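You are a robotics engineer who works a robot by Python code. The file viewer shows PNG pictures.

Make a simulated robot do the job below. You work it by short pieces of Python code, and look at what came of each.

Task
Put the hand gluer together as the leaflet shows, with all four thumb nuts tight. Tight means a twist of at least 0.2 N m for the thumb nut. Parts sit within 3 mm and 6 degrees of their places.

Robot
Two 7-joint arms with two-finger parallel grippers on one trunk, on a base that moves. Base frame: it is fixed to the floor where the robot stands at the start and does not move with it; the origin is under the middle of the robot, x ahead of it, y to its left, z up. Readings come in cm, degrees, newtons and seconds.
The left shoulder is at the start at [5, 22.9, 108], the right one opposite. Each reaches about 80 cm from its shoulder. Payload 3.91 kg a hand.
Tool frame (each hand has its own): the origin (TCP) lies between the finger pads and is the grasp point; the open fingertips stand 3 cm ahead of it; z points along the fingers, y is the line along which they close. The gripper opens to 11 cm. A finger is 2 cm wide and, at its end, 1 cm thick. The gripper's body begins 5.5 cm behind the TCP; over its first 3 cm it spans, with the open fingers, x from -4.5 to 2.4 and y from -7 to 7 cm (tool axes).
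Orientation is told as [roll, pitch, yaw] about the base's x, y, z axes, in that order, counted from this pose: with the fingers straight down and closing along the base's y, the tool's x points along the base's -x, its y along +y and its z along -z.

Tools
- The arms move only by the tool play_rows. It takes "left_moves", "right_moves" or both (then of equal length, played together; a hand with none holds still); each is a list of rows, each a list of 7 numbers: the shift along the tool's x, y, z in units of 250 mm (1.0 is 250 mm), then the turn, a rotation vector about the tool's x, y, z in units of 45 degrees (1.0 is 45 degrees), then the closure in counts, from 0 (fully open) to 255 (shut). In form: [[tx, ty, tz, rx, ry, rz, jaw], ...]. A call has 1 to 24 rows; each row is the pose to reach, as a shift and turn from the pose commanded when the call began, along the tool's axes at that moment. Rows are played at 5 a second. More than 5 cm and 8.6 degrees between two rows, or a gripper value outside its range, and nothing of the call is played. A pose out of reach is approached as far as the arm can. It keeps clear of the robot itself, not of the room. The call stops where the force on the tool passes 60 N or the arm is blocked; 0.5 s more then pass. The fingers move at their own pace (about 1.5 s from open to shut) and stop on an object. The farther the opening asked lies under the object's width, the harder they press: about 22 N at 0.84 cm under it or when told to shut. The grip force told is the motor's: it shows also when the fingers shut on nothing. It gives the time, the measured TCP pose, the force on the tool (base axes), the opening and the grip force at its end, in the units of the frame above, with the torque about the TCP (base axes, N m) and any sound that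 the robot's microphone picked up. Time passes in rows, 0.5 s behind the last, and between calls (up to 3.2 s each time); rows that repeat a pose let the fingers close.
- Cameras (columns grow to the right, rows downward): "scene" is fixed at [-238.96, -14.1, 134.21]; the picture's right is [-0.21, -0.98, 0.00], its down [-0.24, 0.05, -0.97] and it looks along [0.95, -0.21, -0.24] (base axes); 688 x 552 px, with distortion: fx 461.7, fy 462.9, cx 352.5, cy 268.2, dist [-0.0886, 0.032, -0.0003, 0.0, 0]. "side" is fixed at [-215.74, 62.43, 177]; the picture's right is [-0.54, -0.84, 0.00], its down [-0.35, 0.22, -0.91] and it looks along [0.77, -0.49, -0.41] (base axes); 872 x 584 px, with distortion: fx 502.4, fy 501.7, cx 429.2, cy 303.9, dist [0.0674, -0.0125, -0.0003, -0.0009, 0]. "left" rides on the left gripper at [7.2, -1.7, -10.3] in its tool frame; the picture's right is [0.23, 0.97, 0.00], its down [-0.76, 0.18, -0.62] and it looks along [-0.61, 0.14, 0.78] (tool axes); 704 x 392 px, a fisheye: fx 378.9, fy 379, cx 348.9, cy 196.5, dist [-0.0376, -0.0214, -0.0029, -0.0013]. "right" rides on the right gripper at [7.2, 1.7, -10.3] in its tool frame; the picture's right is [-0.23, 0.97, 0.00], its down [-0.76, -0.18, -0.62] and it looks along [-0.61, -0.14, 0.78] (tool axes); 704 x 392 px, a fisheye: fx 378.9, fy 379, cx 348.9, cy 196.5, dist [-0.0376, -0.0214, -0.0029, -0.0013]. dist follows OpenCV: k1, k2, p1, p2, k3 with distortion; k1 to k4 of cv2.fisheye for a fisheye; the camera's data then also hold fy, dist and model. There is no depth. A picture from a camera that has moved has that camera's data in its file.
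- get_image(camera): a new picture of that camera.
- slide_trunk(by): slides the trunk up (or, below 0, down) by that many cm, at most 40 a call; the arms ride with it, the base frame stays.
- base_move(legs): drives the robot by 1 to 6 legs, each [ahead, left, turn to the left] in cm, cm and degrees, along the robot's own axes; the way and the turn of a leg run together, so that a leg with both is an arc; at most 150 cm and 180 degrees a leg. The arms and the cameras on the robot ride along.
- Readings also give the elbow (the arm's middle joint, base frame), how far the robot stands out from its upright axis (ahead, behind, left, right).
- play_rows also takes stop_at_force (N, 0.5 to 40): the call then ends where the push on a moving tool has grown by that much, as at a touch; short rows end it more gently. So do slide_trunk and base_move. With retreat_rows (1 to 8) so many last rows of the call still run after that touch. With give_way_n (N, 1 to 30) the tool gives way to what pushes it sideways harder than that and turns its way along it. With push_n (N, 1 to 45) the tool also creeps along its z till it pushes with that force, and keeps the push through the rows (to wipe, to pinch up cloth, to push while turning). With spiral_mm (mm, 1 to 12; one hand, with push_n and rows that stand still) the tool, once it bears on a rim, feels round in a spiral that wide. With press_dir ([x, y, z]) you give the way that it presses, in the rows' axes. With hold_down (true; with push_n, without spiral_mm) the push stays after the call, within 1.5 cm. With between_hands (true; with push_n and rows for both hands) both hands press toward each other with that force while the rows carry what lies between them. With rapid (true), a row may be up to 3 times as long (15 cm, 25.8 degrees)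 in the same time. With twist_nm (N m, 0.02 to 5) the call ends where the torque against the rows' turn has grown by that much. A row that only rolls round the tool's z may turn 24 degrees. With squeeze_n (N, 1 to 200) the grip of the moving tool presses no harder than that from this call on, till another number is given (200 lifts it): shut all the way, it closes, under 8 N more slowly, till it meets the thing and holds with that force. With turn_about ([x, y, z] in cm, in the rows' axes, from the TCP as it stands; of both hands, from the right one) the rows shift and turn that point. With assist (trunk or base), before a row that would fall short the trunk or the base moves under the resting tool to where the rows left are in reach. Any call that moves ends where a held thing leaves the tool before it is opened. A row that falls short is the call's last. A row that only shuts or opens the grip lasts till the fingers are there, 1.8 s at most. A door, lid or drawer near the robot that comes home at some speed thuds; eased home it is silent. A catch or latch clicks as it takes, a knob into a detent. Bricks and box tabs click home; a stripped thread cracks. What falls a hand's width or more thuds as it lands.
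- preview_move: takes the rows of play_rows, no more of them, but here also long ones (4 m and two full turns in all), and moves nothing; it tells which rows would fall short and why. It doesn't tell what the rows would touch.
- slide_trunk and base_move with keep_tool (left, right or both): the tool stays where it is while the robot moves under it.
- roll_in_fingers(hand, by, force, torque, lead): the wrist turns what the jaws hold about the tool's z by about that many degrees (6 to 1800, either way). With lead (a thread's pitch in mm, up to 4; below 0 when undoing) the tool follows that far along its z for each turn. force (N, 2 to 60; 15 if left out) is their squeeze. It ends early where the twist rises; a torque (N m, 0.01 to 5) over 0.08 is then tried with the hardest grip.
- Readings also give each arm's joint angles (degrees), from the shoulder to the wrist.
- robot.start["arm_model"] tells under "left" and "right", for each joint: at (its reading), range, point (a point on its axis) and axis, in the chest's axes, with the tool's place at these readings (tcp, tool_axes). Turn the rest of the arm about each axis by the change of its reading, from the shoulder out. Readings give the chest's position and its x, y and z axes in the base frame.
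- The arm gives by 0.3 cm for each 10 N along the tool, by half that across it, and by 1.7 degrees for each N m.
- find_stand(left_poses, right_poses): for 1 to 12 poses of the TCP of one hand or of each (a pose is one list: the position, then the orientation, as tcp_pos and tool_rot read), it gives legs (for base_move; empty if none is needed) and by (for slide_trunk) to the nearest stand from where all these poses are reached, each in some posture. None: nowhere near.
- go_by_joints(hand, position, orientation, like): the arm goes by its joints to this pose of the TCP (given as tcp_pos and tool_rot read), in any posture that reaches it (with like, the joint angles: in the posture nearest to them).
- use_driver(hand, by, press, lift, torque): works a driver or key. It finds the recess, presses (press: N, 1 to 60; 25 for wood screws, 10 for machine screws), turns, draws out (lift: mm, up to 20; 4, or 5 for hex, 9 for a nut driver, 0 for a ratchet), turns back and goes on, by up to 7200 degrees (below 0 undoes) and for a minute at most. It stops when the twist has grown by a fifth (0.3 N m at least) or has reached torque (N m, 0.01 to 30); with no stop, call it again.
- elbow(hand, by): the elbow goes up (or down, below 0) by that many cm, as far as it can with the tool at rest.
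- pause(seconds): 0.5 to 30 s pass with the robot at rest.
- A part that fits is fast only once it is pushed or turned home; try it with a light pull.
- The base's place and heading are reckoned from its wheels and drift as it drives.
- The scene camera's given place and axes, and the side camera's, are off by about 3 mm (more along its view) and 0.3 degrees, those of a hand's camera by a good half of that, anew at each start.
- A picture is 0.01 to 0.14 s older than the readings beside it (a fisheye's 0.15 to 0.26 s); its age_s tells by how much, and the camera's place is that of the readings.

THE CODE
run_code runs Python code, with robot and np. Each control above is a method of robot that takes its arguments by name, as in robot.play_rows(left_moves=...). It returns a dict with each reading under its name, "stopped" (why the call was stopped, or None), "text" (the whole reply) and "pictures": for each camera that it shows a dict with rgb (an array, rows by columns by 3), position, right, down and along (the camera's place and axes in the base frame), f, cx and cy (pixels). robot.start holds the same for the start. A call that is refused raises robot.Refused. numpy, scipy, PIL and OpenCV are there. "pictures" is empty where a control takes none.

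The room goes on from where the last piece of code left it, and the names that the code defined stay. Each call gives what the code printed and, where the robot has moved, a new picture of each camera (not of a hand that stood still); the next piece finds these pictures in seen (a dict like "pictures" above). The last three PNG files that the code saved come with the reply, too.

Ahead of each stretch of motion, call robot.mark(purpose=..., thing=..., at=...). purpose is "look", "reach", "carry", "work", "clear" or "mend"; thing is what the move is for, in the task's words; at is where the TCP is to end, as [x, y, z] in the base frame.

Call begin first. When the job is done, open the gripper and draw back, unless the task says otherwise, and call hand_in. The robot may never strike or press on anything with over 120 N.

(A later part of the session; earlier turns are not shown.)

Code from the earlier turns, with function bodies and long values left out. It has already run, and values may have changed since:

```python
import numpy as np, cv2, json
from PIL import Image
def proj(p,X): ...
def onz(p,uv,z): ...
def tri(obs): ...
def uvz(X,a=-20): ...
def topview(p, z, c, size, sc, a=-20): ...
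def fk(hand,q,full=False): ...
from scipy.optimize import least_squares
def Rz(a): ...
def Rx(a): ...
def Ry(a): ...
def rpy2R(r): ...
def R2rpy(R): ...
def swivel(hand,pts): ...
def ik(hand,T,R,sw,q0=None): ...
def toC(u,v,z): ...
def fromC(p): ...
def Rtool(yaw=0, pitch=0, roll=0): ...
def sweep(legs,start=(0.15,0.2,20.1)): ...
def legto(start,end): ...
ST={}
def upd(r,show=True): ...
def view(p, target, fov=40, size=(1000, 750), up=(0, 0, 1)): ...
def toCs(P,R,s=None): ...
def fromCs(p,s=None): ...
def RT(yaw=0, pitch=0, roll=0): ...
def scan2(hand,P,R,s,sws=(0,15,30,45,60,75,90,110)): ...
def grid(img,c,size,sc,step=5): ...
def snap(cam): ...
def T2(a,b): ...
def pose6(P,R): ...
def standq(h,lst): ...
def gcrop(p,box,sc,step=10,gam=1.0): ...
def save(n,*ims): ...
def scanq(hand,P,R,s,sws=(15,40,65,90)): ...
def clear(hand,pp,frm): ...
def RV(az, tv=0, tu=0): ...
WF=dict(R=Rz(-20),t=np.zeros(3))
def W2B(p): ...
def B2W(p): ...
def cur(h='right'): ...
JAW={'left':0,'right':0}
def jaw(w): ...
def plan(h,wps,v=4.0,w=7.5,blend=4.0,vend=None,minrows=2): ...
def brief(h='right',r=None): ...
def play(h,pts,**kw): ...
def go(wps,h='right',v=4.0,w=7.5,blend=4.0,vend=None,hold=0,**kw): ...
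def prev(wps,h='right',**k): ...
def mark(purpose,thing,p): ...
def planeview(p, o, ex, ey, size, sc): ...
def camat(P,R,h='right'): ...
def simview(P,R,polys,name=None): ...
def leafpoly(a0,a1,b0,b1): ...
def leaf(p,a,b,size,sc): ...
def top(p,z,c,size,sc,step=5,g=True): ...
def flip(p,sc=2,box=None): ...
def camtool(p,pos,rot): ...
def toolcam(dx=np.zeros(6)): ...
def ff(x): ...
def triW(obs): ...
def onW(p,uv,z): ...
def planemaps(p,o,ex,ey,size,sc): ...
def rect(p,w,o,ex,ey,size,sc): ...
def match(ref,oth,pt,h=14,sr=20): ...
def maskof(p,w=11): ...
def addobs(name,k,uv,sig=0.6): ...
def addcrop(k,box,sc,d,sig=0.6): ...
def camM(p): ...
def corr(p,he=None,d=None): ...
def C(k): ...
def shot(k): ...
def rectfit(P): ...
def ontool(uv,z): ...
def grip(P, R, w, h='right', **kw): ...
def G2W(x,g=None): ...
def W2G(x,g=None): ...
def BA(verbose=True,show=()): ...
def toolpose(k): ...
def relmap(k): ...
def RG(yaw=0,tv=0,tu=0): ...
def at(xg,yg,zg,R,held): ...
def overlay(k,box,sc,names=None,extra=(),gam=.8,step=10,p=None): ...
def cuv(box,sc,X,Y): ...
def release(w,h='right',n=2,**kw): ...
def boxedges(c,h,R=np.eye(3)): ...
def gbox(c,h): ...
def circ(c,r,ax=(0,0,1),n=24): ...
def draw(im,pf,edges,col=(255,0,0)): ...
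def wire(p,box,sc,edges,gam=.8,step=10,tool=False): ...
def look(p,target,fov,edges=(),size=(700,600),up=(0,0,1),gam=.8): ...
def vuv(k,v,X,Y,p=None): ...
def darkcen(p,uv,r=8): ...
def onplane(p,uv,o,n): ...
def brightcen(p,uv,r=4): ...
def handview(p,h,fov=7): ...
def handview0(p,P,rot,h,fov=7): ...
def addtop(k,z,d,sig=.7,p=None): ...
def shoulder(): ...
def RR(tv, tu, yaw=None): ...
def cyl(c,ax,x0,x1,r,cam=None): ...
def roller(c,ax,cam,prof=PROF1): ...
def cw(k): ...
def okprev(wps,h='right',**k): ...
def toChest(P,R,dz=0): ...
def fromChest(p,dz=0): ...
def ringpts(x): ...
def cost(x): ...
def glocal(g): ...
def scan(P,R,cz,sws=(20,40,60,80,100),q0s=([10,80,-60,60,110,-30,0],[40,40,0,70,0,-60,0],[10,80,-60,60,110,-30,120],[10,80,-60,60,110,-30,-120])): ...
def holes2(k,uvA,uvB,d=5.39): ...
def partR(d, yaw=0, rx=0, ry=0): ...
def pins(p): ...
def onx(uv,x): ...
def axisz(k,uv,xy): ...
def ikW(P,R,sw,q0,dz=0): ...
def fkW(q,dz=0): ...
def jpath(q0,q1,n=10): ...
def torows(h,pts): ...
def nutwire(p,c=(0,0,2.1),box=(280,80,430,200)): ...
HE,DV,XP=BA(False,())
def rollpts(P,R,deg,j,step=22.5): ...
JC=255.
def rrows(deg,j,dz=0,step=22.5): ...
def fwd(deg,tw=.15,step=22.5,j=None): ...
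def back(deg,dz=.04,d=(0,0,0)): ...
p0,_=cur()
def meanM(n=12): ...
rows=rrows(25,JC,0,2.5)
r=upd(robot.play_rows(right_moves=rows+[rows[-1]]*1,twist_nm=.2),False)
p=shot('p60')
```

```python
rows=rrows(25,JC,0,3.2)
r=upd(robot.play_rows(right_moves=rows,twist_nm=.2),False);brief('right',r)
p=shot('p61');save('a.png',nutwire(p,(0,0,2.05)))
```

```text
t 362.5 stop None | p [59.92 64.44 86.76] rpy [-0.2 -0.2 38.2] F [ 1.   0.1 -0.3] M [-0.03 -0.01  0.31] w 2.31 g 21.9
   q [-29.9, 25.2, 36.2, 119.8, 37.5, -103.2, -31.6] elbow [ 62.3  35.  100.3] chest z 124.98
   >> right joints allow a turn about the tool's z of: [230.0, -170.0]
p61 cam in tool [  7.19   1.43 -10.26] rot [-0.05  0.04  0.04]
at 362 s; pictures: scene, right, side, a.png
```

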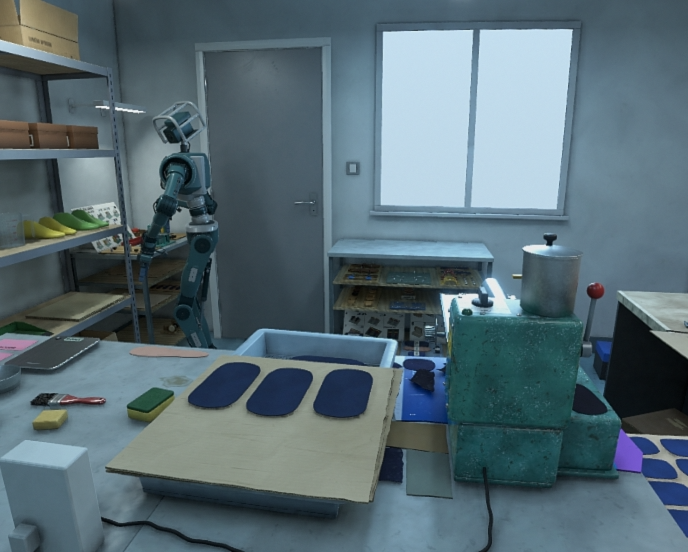

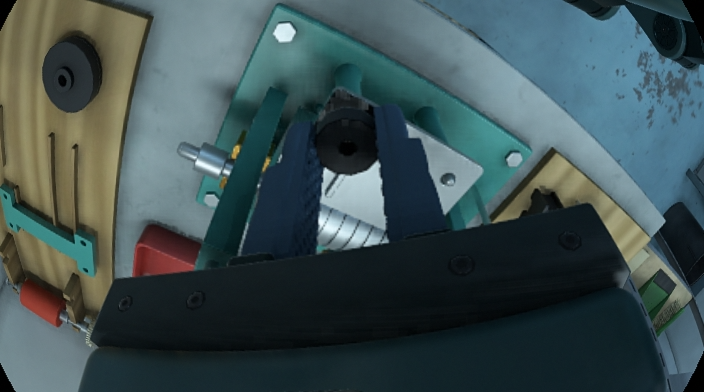

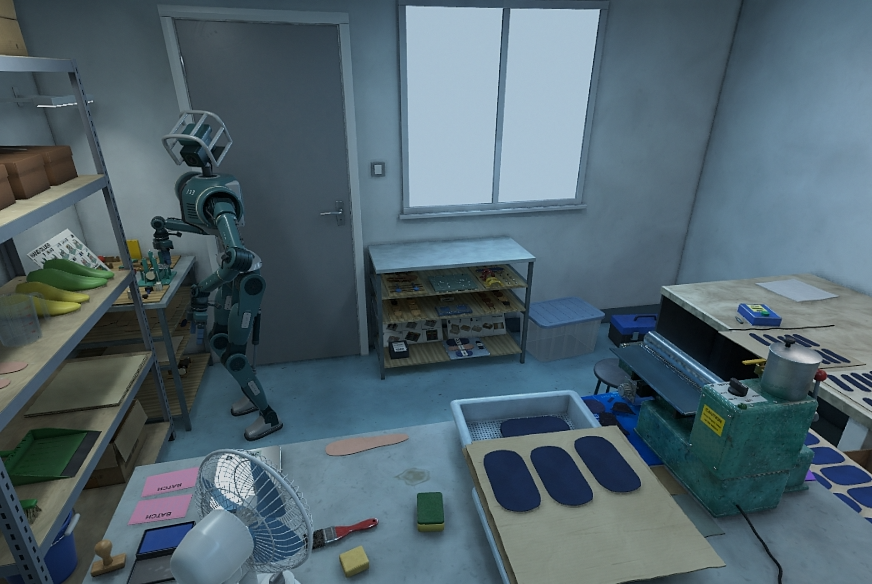

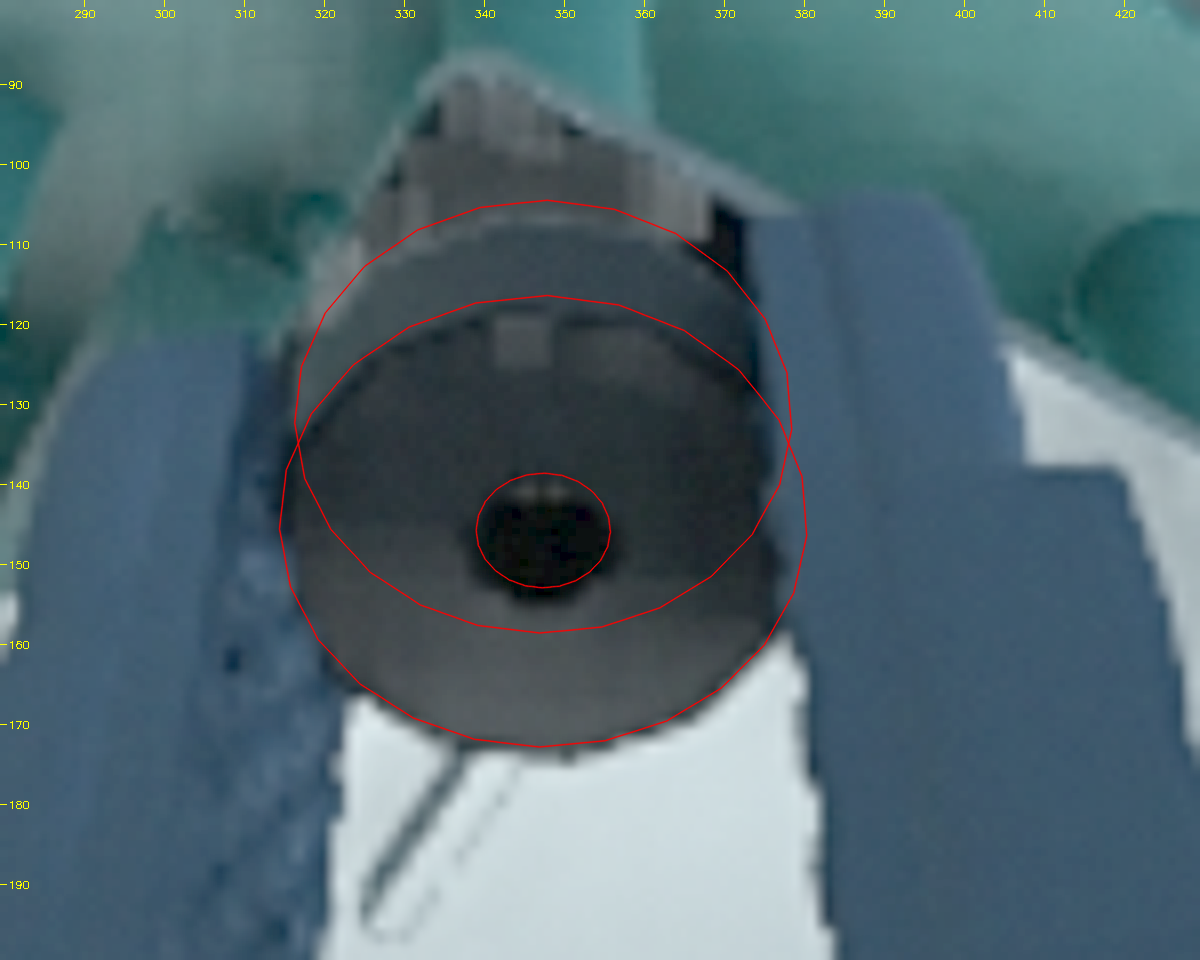

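```python
p0,R0_=cur();mark('clear','thumb nut',p0+[0,0,2.5]);r=release(3.2,n=1)
p0,R0_=cur();d=G2W((0,11.6,0))-G2W((0,0,0));B=p0+d+[0,0,1.3]
wps=[(p0+[0,0,2.6],RG(88),None),(p0+d+[0,0,2.6],RG(88),jaw(3.4)),(B,None,None)]
if okprev(wps,blend=1.5):
    mark('reach','thumb nut',p0+d);r=go(wps,blend=1.5,vend=1,hold=2)
    p=shot('p62');pt,Rt=toolpose('p62');print(W2G(pt));save('a.png',nutwire(p,(0,0,3.35)))
```

```text
t 363.0 stop None | p [59.93 64.44 86.75] rpy [ 0.  -0.1 37.6] F [-0.8  0.9 -0.1] M [ 0.01  0.01 -0.01] w 3.23 g 0.0
   q [-29.7, 25.1, 36.2, 119.8, 37.4, -103.3, -31.1] elbow [ 62.   34.7 100.2] chest z 124.98
   >> right_mean force: [0.19, -0.07, -0.24]
   >> right joints allow a turn about the tool's z of: [230.0, -170.0]
12 rows: every row is in reach
t 366.1 stop None | p [60.21 75.87 87.96] rpy [ 0.  -0.1 86.9] F [-0.6 -0.6  0. ] M [-0.    0.01 -0.02] w 3.31 g 0.1
   q [-15.0, 49.0, 18.5, 100.0, 51.1, -95.5, -69.5] elbow [ 67.5  46.8 105.4] chest z 125.02
   >> right_mean force: [-0.21, 0.16, -0.35]
   >> right joints allow a turn about the tool's z of: [270.0, -110.0]
p62 cam in tool [  7.18   1.58 -10.38] rot [0.13 0.1  0.09]
[ 2.73  5.69 11.1 ]
at 366 s; pictures: scene, right, side, a.png
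```

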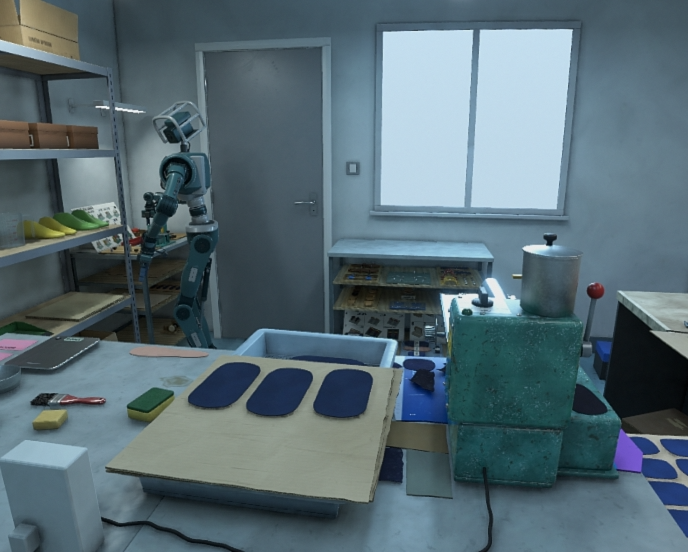

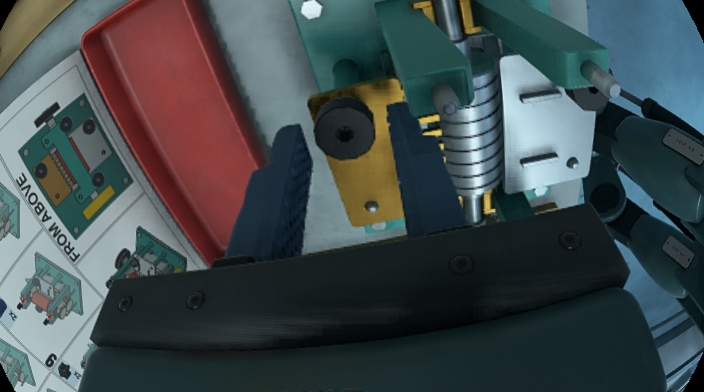

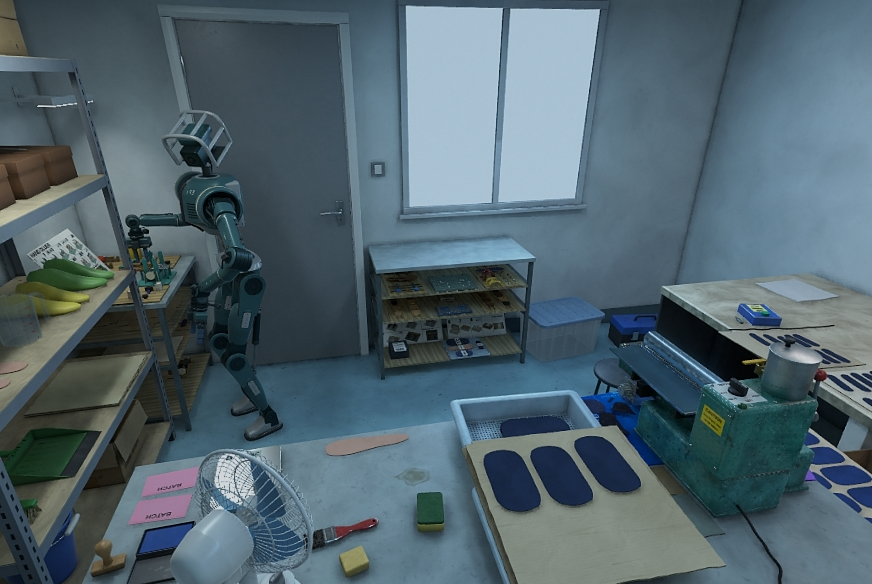

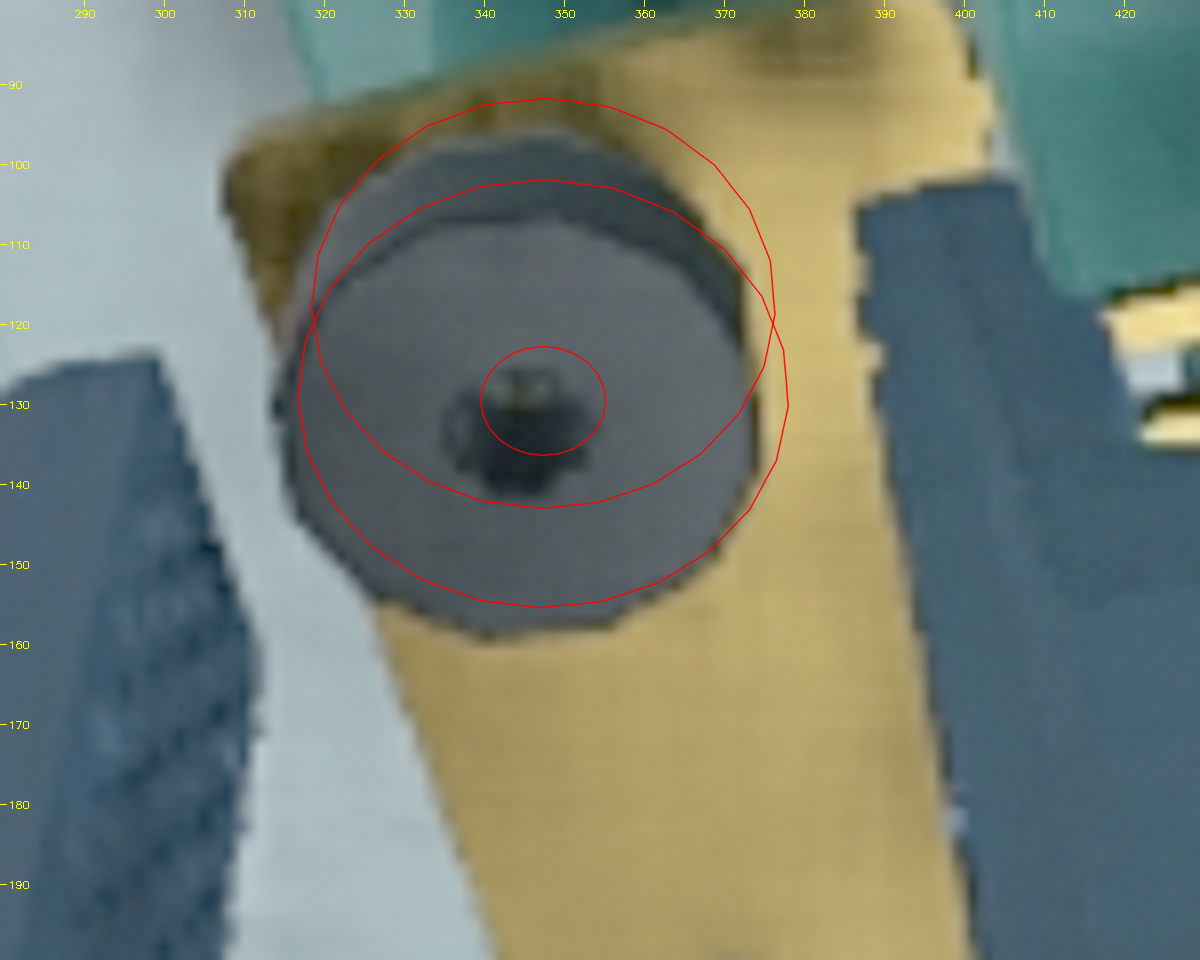

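```python
c=ontool((344.3,133.6),3.25);print(c)
an=[np.degrees(np.arctan2(*(ontool(uv,3.25)-c)[[1,0]])) for uv in((340,159.6),(355.5,158),(368.5,150),(317,145),(349,107.2),(333.5,107.5))];print(np.mod(an,30))
a=np.degrees(np.angle(np.mean(np.exp(1j*np.radians(np.array(an)*12)))))/12;da=(a+15+15)%30-15;print(a,da)
p0,R0_=cur();P=p0+R0_@[c[0],c[1],1.3];R=R0_@Rz(da)
mark('reach','thumb nut',P)
pts=plan('right',[(P,R,None)],v=.6);r=play('right',pts+[(P,R,JC)]*2)
p=shot('p63')
mark('work','thumb nut',P)
rows=rrows(12,JC,0,3)
r=upd(robot.play_rows(right_moves=rows,twist_nm=.4),False);brief('right',r)
p2=shot('p64');save('a.png',nutwire(p,(0,0,2.0),(300,90,400,190)),nutwire(p2,(0,0,2.0),(300,90,400,190)))
```

```text
[-0.1  -0.15  3.25]
[21.64 21.59 21.07 17.88 22.14 23.72]
-8.625157258355562 6.374842741644436
t 368.1 stop None | p [60.1  76.1  86.72] rpy [ 0.  -0.1 80.3] F [-0.8 -1.7  0.6] M [-0.04 -0.04  0.01] w 2.39 g 22.0
   q [-13.6, 47.2, 17.4, 98.2, 49.0, -94.8, -64.3] elbow [ 67.   46.6 104.7] chest z 125.02
   >> right_mean force: [-0.91, -1.52, 0.24]
   >> right joints allow a turn about the tool's z of: [330.0, -120.0]
p63 cam in tool [  7.3    1.61 -10.47] rot [0.08 0.05 0.09]
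t 369.4 stop None | p [60.12 76.11 86.71] rpy [ 0.1  0.1 69. ] F [ 0.1 -4.1  0.1] M [-0.03  0.04  0.26] w 2.32 g 22.8
   q [-12.4, 45.2, 18.4, 98.1, 46.9, -96.6, -54.4] elbow [ 66.1  46.8 104.1] chest z 125.02
   >> right joints allow a turn about the tool's z of: [320.0, -130.0]
p64 cam in tool [  7.26   1.67 -10.54] rot [0.15 0.17 0.24]
at 369 s; pictures: scene, right, side, a.png
```

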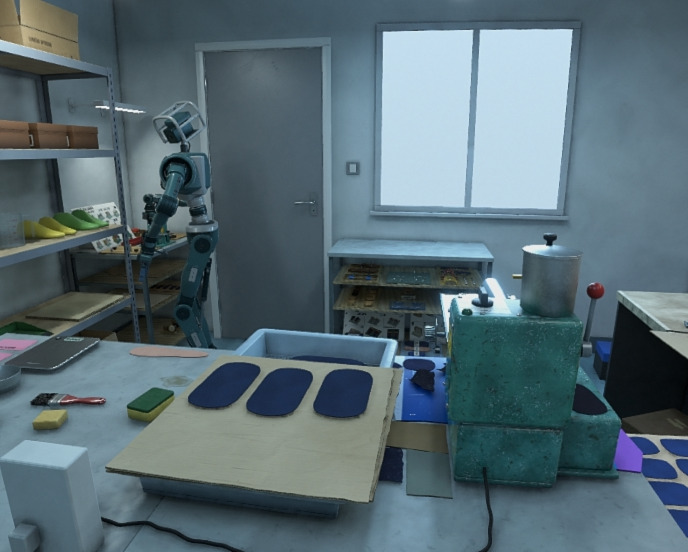

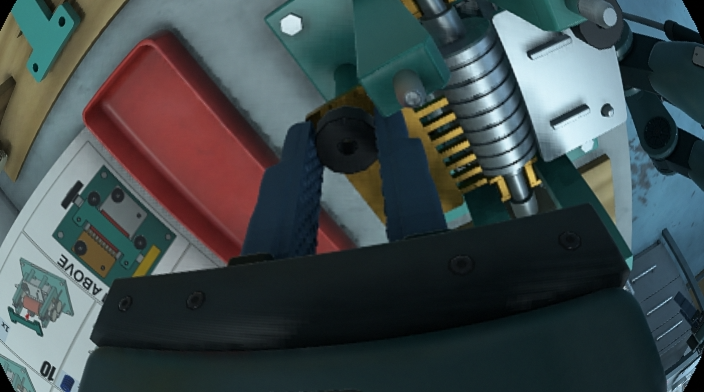

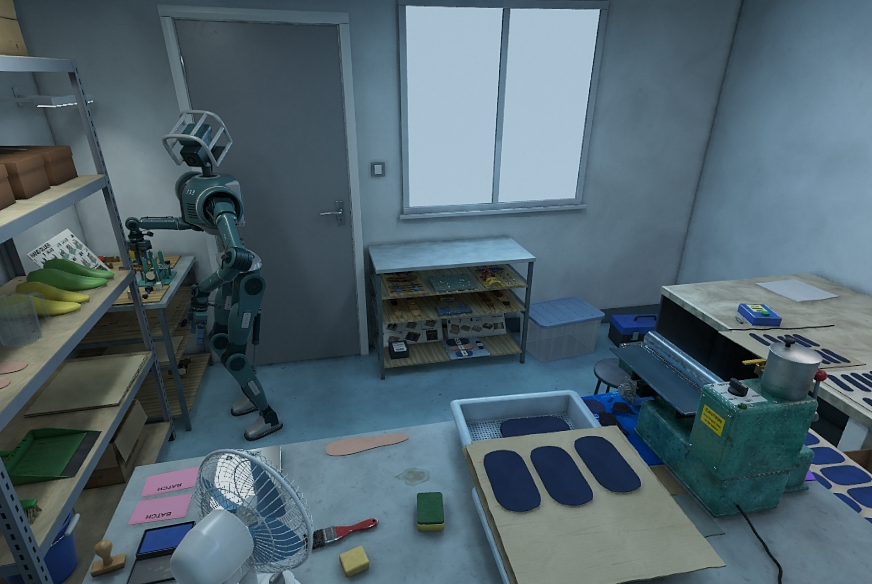

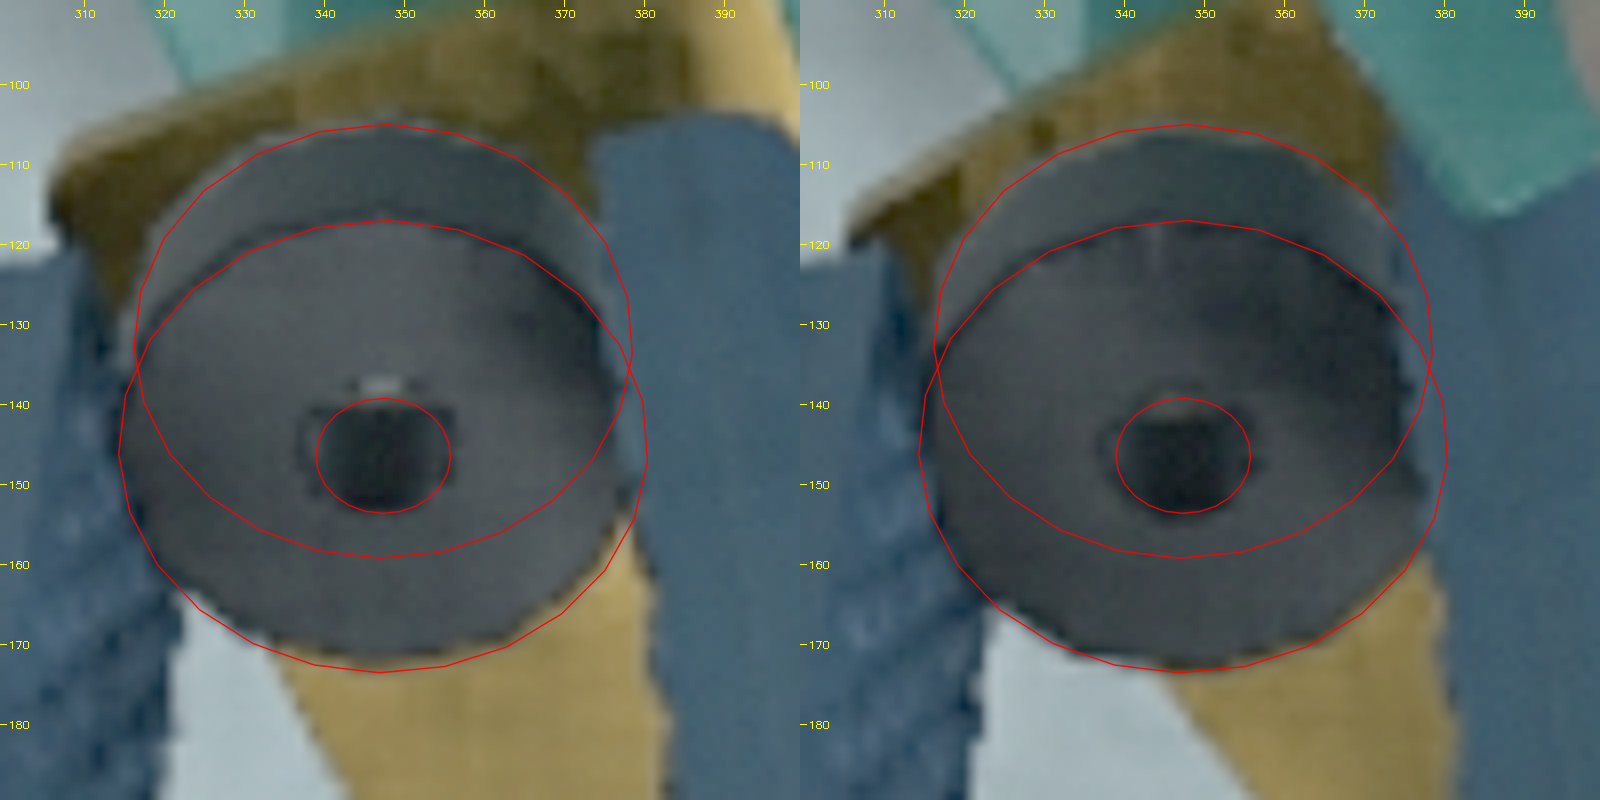

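```python
rows=rrows(20,JC,0,3.4)
r=upd(robot.play_rows(right_moves=rows,twist_nm=.2),False);brief('right',r)
SA=(29.9,74.6,79);SB=(38.5,65,79)
ims=[look(C(k),SB,24,size=(500,450))[0] for k in('p33','p49','p50')]
ims2=[look(C(k),SA,22,size=(500,450))[0] for k in('p43','p44','p7')]
Image.fromarray(np.vstack([np.hstack(ims),np.hstack(ims2)])).save('b.png')
print({n:np.round(XP[n][0],2).tolist() for n in XP if n[0]=='g'})
```

```text
t 371.2 stop None | p [60.12 76.12 86.7 ] rpy [-0.1  0.1 49.2] F [ 0.4 -1.7  2.4] M [-0.01 -0.    0.3 ] w 2.32 g 22.3
   q [-10.4, 40.7, 21.4, 98.4, 42.2, -99.9, -38.0] elbow [ 64.4  46.3 101.9] chest z 124.93
   >> right joints allow a turn about the tool's z of: [300.0, -150.0]
{'gNL': [31.55, 73.78, 80.73], 'gNR': [29.9, 72.88, 80.82], 'gFR': [28.45, 75.64, 80.87], 'gFL': [30.09, 76.59, 80.78], 'gbNL': [31.6, 73.84, 76.82], 'gbNR': [30.01, 72.94, 76.87]}
at 371 s; pictures: scene, right, side, b.png
```

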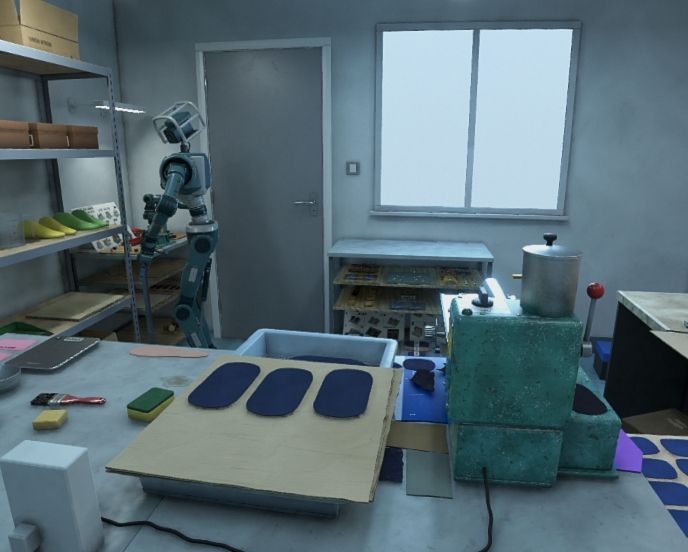

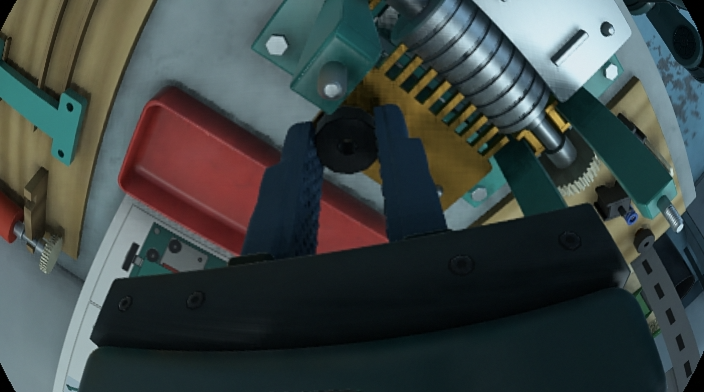

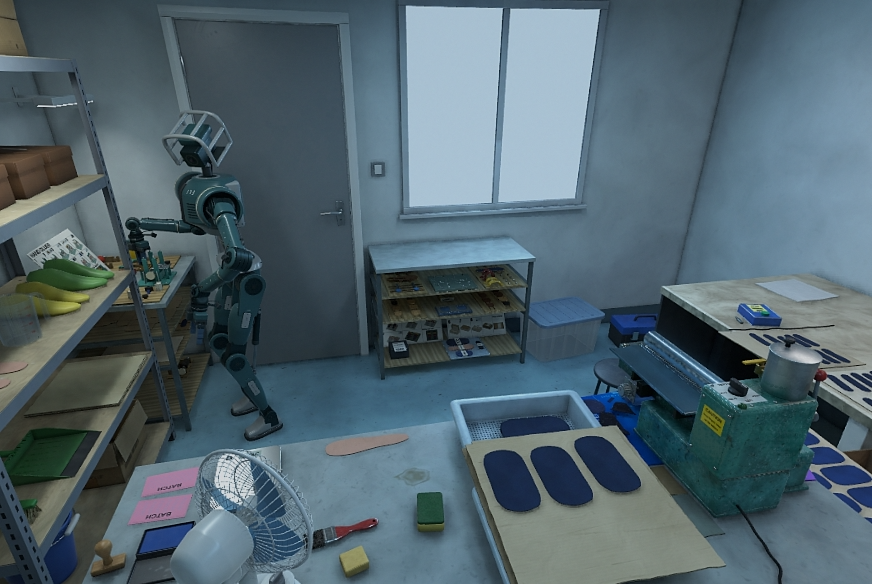

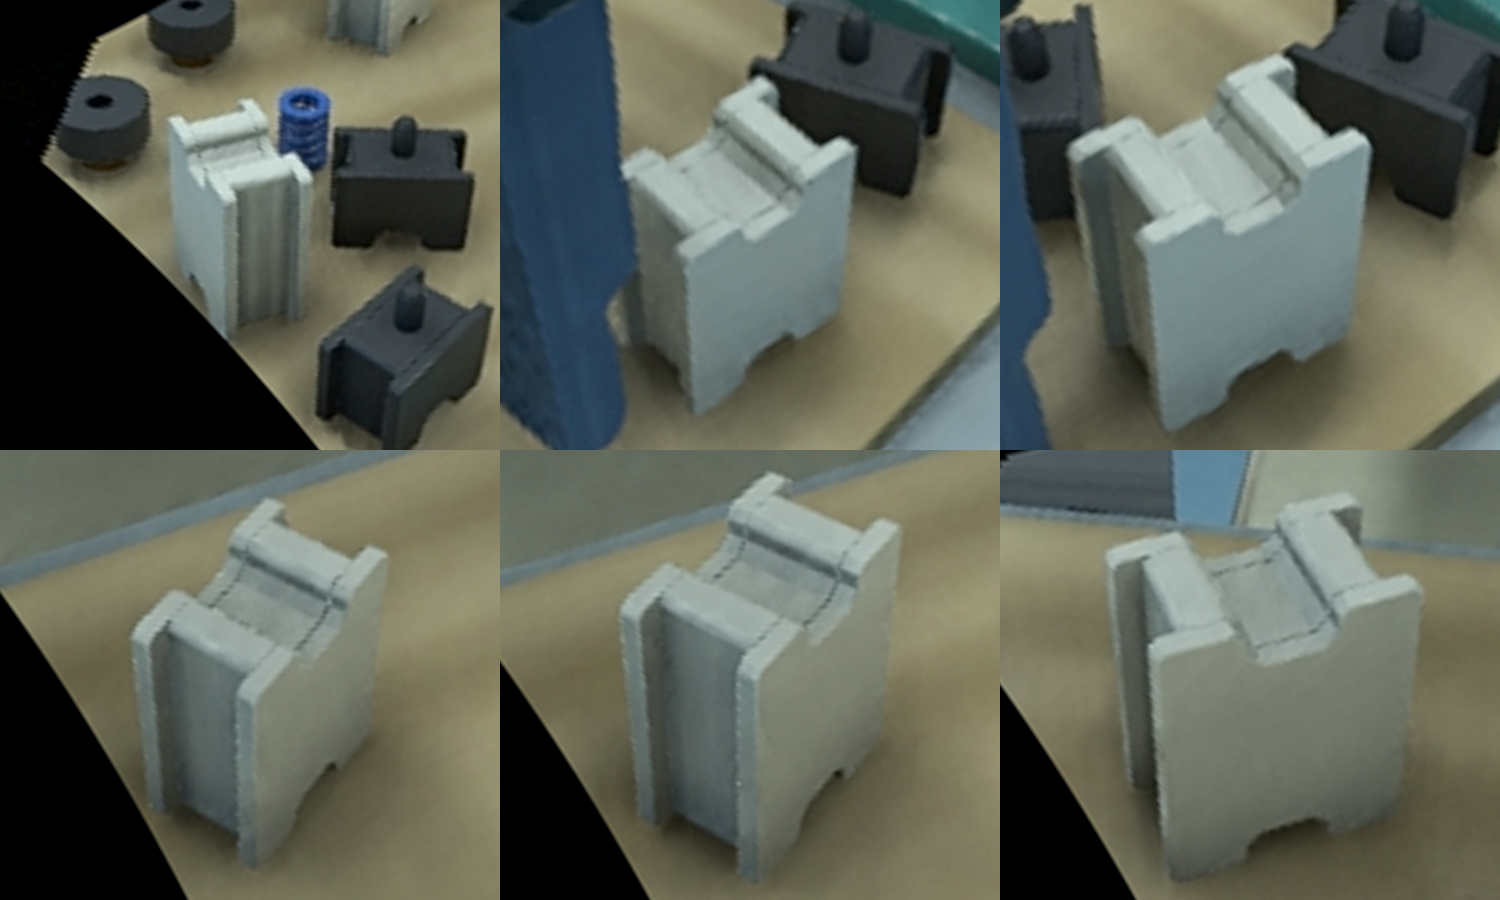

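```python
p0,R0_=cur();mark('clear','thumb nut',p0+[0,0,2.5]);r=release(3.3,n=1)
p0,R0_=cur();SA=np.array([30.0,74.72,80.8]);HA=SA+[0,0,4.1];RA=RV(27.6)
wps=[(p0+[-.1,.2,2.6],None,None),((56,78.5,90),RV(45),None),((46,78,89.5),RV(35),jaw(3.5)),((32,75.2,87.5),RA,None),(HA,RA,None)]
if okprev(wps,blend=3):
    mark('reach','grey spacer block',HA);r=go(wps,blend=3,vend=2,hold=3)
    p=shot('p66');print(toolpose('p66'));save('a.png',gcrop(p,(270,50,430,190),8))
```

```text
t 371.7 stop None | p [59.92 76.06 86.55] rpy [-0.2 -0.1 48.5] F [ 0.4 -0.9  0.2] M [ 0.02 -0.02  0.  ] w 3.33 g 0.1
   q [-10.4, 40.5, 21.4, 98.3, 42.0, -99.9, -37.5] elbow [ 64.3  46.6 102. ] chest z 124.93
   >> right_mean force: [-0.34, -0.25, 0.59]
   >> right joints allow a turn about the tool's z of: [300.0, -150.0]
11 rows: every row is in reach
t 374.8 stop None | p [30.19 74.98 85.14] rpy [ 0.1 -0.  27.9] F [-0.6  0.8  0.7] M [-0.02 -0.02  0.03] w 3.55 g 0.0
   q [18.2, 26.2, -26.8, 100.0, 32.1, -103.7, 23.1] elbow [52.3 55.4 98.6] chest z 124.99
   >> right_mean force: [-0.25, -0.19, -0.2]
   >> right joints allow a turn about the tool's z of: [130.0, -220.0]
p66 cam in tool [  7.19   1.67 -10.56] rot [0.1  0.13 0.25]
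(array([30.2 , 74.98, 85.24]), array([[ 0.46, -0.89,  0.  ],
       [-0.89, -0.46, -0.  ],
       [ 0.  ,  0.  , -1.  ]]))
at 375 s; pictures: scene, right, side, a.png
```

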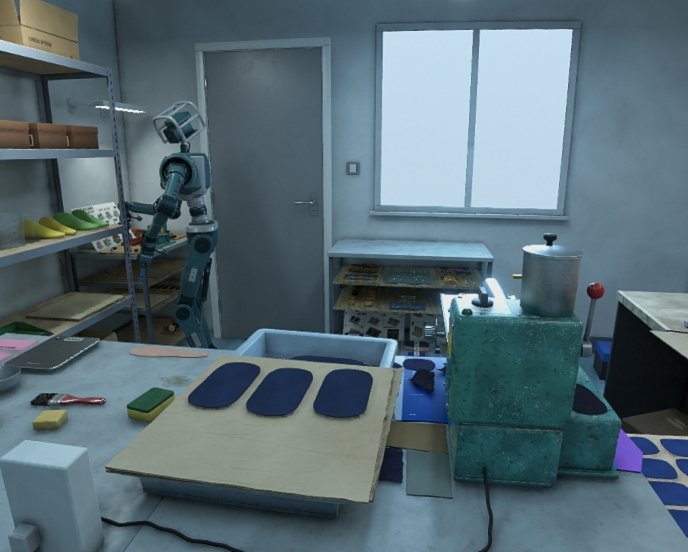

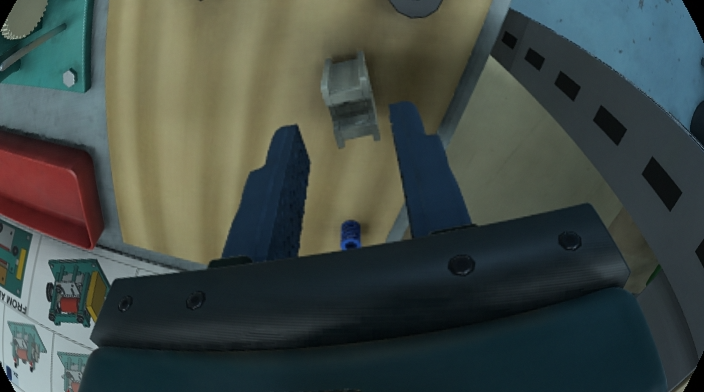

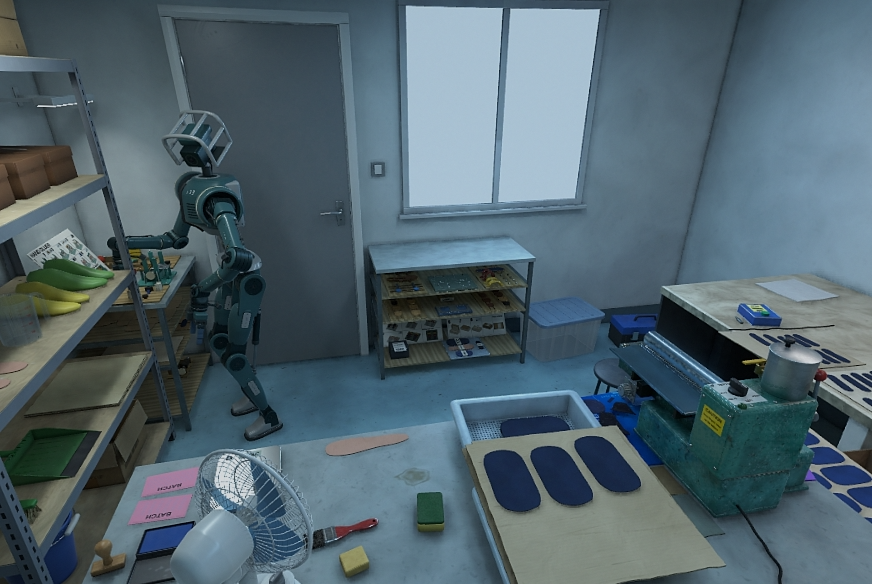

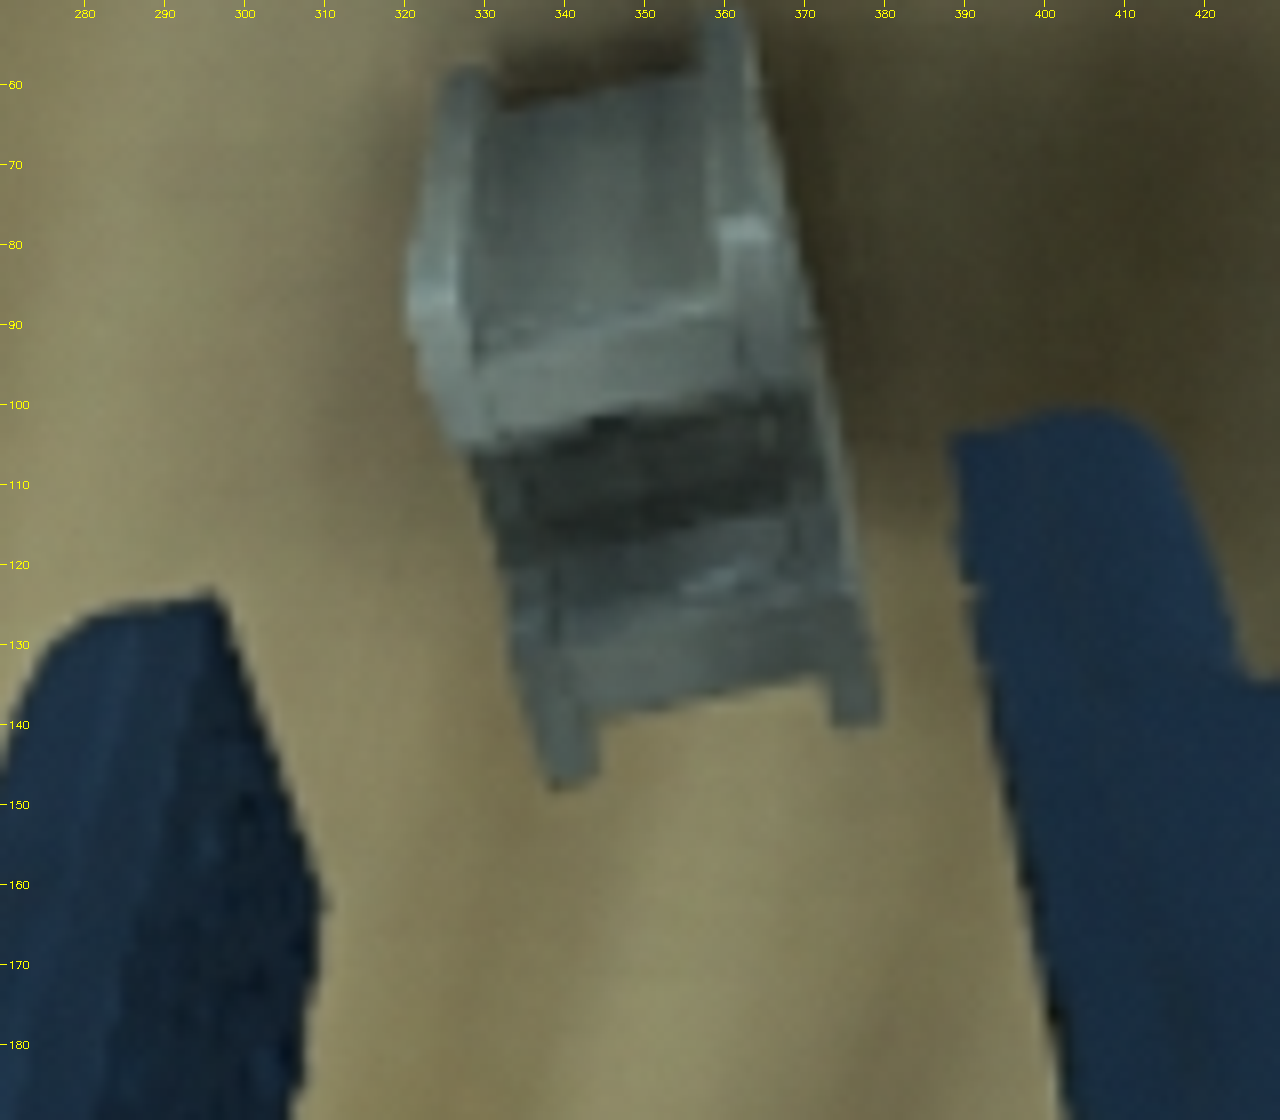

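```python
BL,BW=1.6,1.0
def blk(c,R,h):
    # c: centre of the top face; R: columns = across, along, up
    c=np.array(c,float);e=[]
    for s in(-1,1): e+=boxedges(c+R@[s*.845,0,-h/2],(.155,BL,h/2),R)
    e+=boxedges(c+R@[0,0,-h/2],(.69,1.2,h/2),R)
    return e
def fitblk(k,pts,c0,yaw0,h,box=None,sc=None,zs=.1):
    # pts: {(sa,sl,top):(X,Y)}; sa across (+ = block's right), sl along (+ = far)
    p=C(k);L=np.array([[a*BW,l*BL,0 if t else -h] for a,l,t in pts]);U=np.array([cuv(box,sc,*q) if box else q for q in pts.values()])
    f=lambda x:np.r_[(proj(p,(L@Rz(x[3]).T+x[:3])@WF['R'].T+WF['t'])-U).ravel(),(x[2]-c0[2])/zs*.6]
    s=least_squares(f,[*c0,yaw0]);print('fit',np.round(s.x,2),'res',np.round(s.fun,1));return s.x[:3],s.x[3]
c,yw=fitblk('p66',{(1,-1,1):(403,297),(-1,-1,1):(778,218),(1,1,1):(547,799),(-1,1,1):(886,729),(1,-1,0):(443,68),(-1,-1,0):(748,5)},SA,27.6,4.0,(270,50),8)
save('a.png',wire(C('p66'),(290,40,410,160),8,blk(c,Rz(yw),4)))
```

```text
fit [30.07 74.78 80.76 27.33] res [-0.1 -0.2 -0.1 -0.2 -0.2 -0.1  0.3  0.4  0.1  0.3  0.1  0.  -0.2]
at 375 s; pictures: a.png
```

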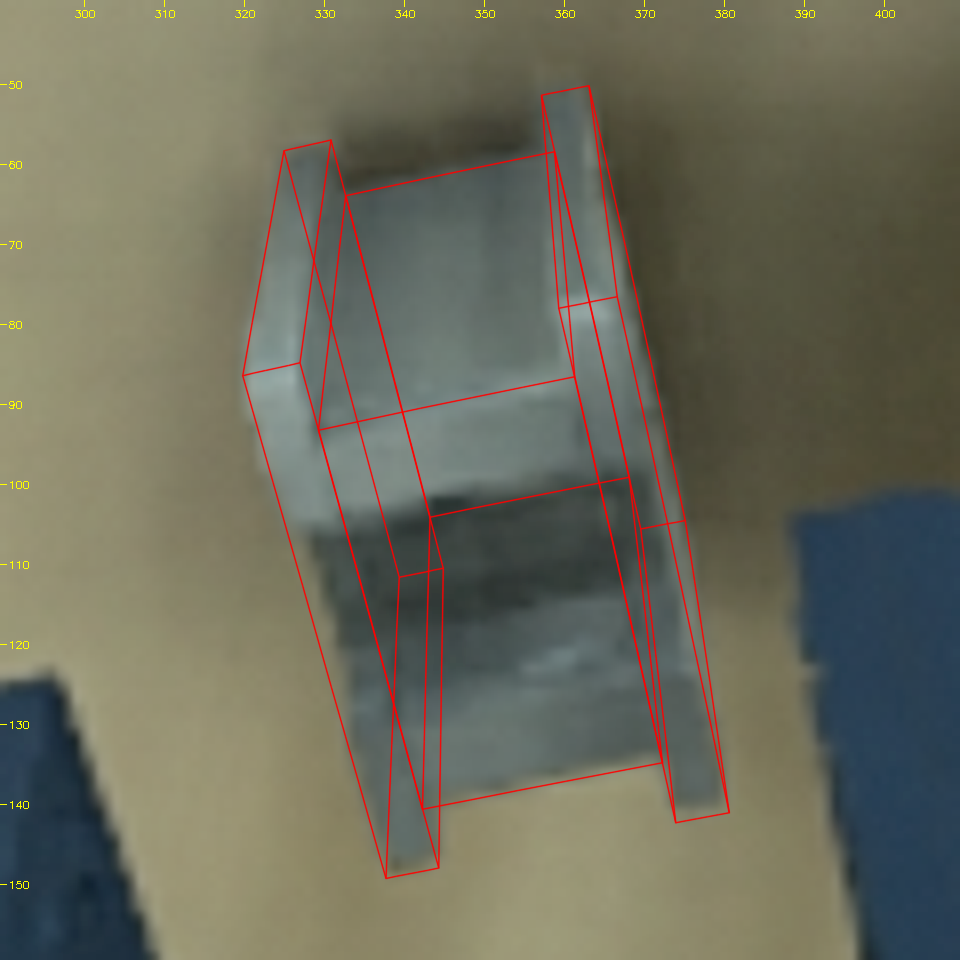

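```python
m=relmap('p66');GA,RA=m(c+[0,0,1.4],RV(yw))
mark('reach','grey spacer block',GA)
pts=plan('right',[(GA+[0,0,1.6],RA,None),(GA,RA,None)],v=1.1,blend=.6);j=jaw(1.1)
r=play('right',pts+[(GA,RA,JAW['right'])]+[(GA,RA,j)]*4)
p=shot('p67')
if 1.7<ST['right_width']<2.2:
    p0,R0_=cur();H=G2W((-5.8,0,12.51+.6+5.4))
    wps=[(p0+[.5,-.2,7],None,None),((44,71,96),RG(0),None),(H+[-1.5,0,.7],RG(0),None),(H,RG(0),None)]
    if okprev(wps,blend=4):
        mark('carry','grey spacer block',H);r=go(wps,blend=4,vend=1.2,hold=3)
        p=shot('p68');save('a.png',overlay('p68',(270,20,450,210),6))
        save('b.png',overlay('p68',(60,0,400,260),4))
```

```text
t 377.5 stop None | p [29.96 74.82 81.95] rpy [-0.   0.1 27.3] F [ 0.1  0.5 -0.9] M [-0.01  0.01  0.02] w 1.9 g 17.7
   q [16.5, 25.3, -28.1, 96.0, 30.2, -98.5, 22.6] elbow [52.3 54.7 98.4] chest z 124.99
   >> right_mean force: [0.08, -0.08, -0.22]
   >> right joints allow a turn about the tool's z of: [130.0, -220.0]
p67 cam in tool [  7.31   1.57 -10.58] rot [-0.05  0.07  0.08]
10 rows: every row is in reach
t 380.4 stop None | p [51.58 70.24 95.3 ] rpy [ 0.1 -0.4 -1.1] F [ 0.7  0.5 -0.1] M [-0.01 -0.01  0.01] w 1.9 g 16.9
   q [-27.7, 67.3, 17.7, 124.7, 66.9, -91.7, 48.2] elbow [ 72.2  48.4 113.9] chest z 124.95
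   >> right_mean force: [-0.18, 0.07, -0.31]
   >> right joints allow a turn about the tool's z of: [130.0, -220.0]
p68 cam in tool [  7.11   1.6  -10.49] rot [-0.06  0.23  0.29]
at 380 s; pictures: scene, right, side, a.png, b.png
```

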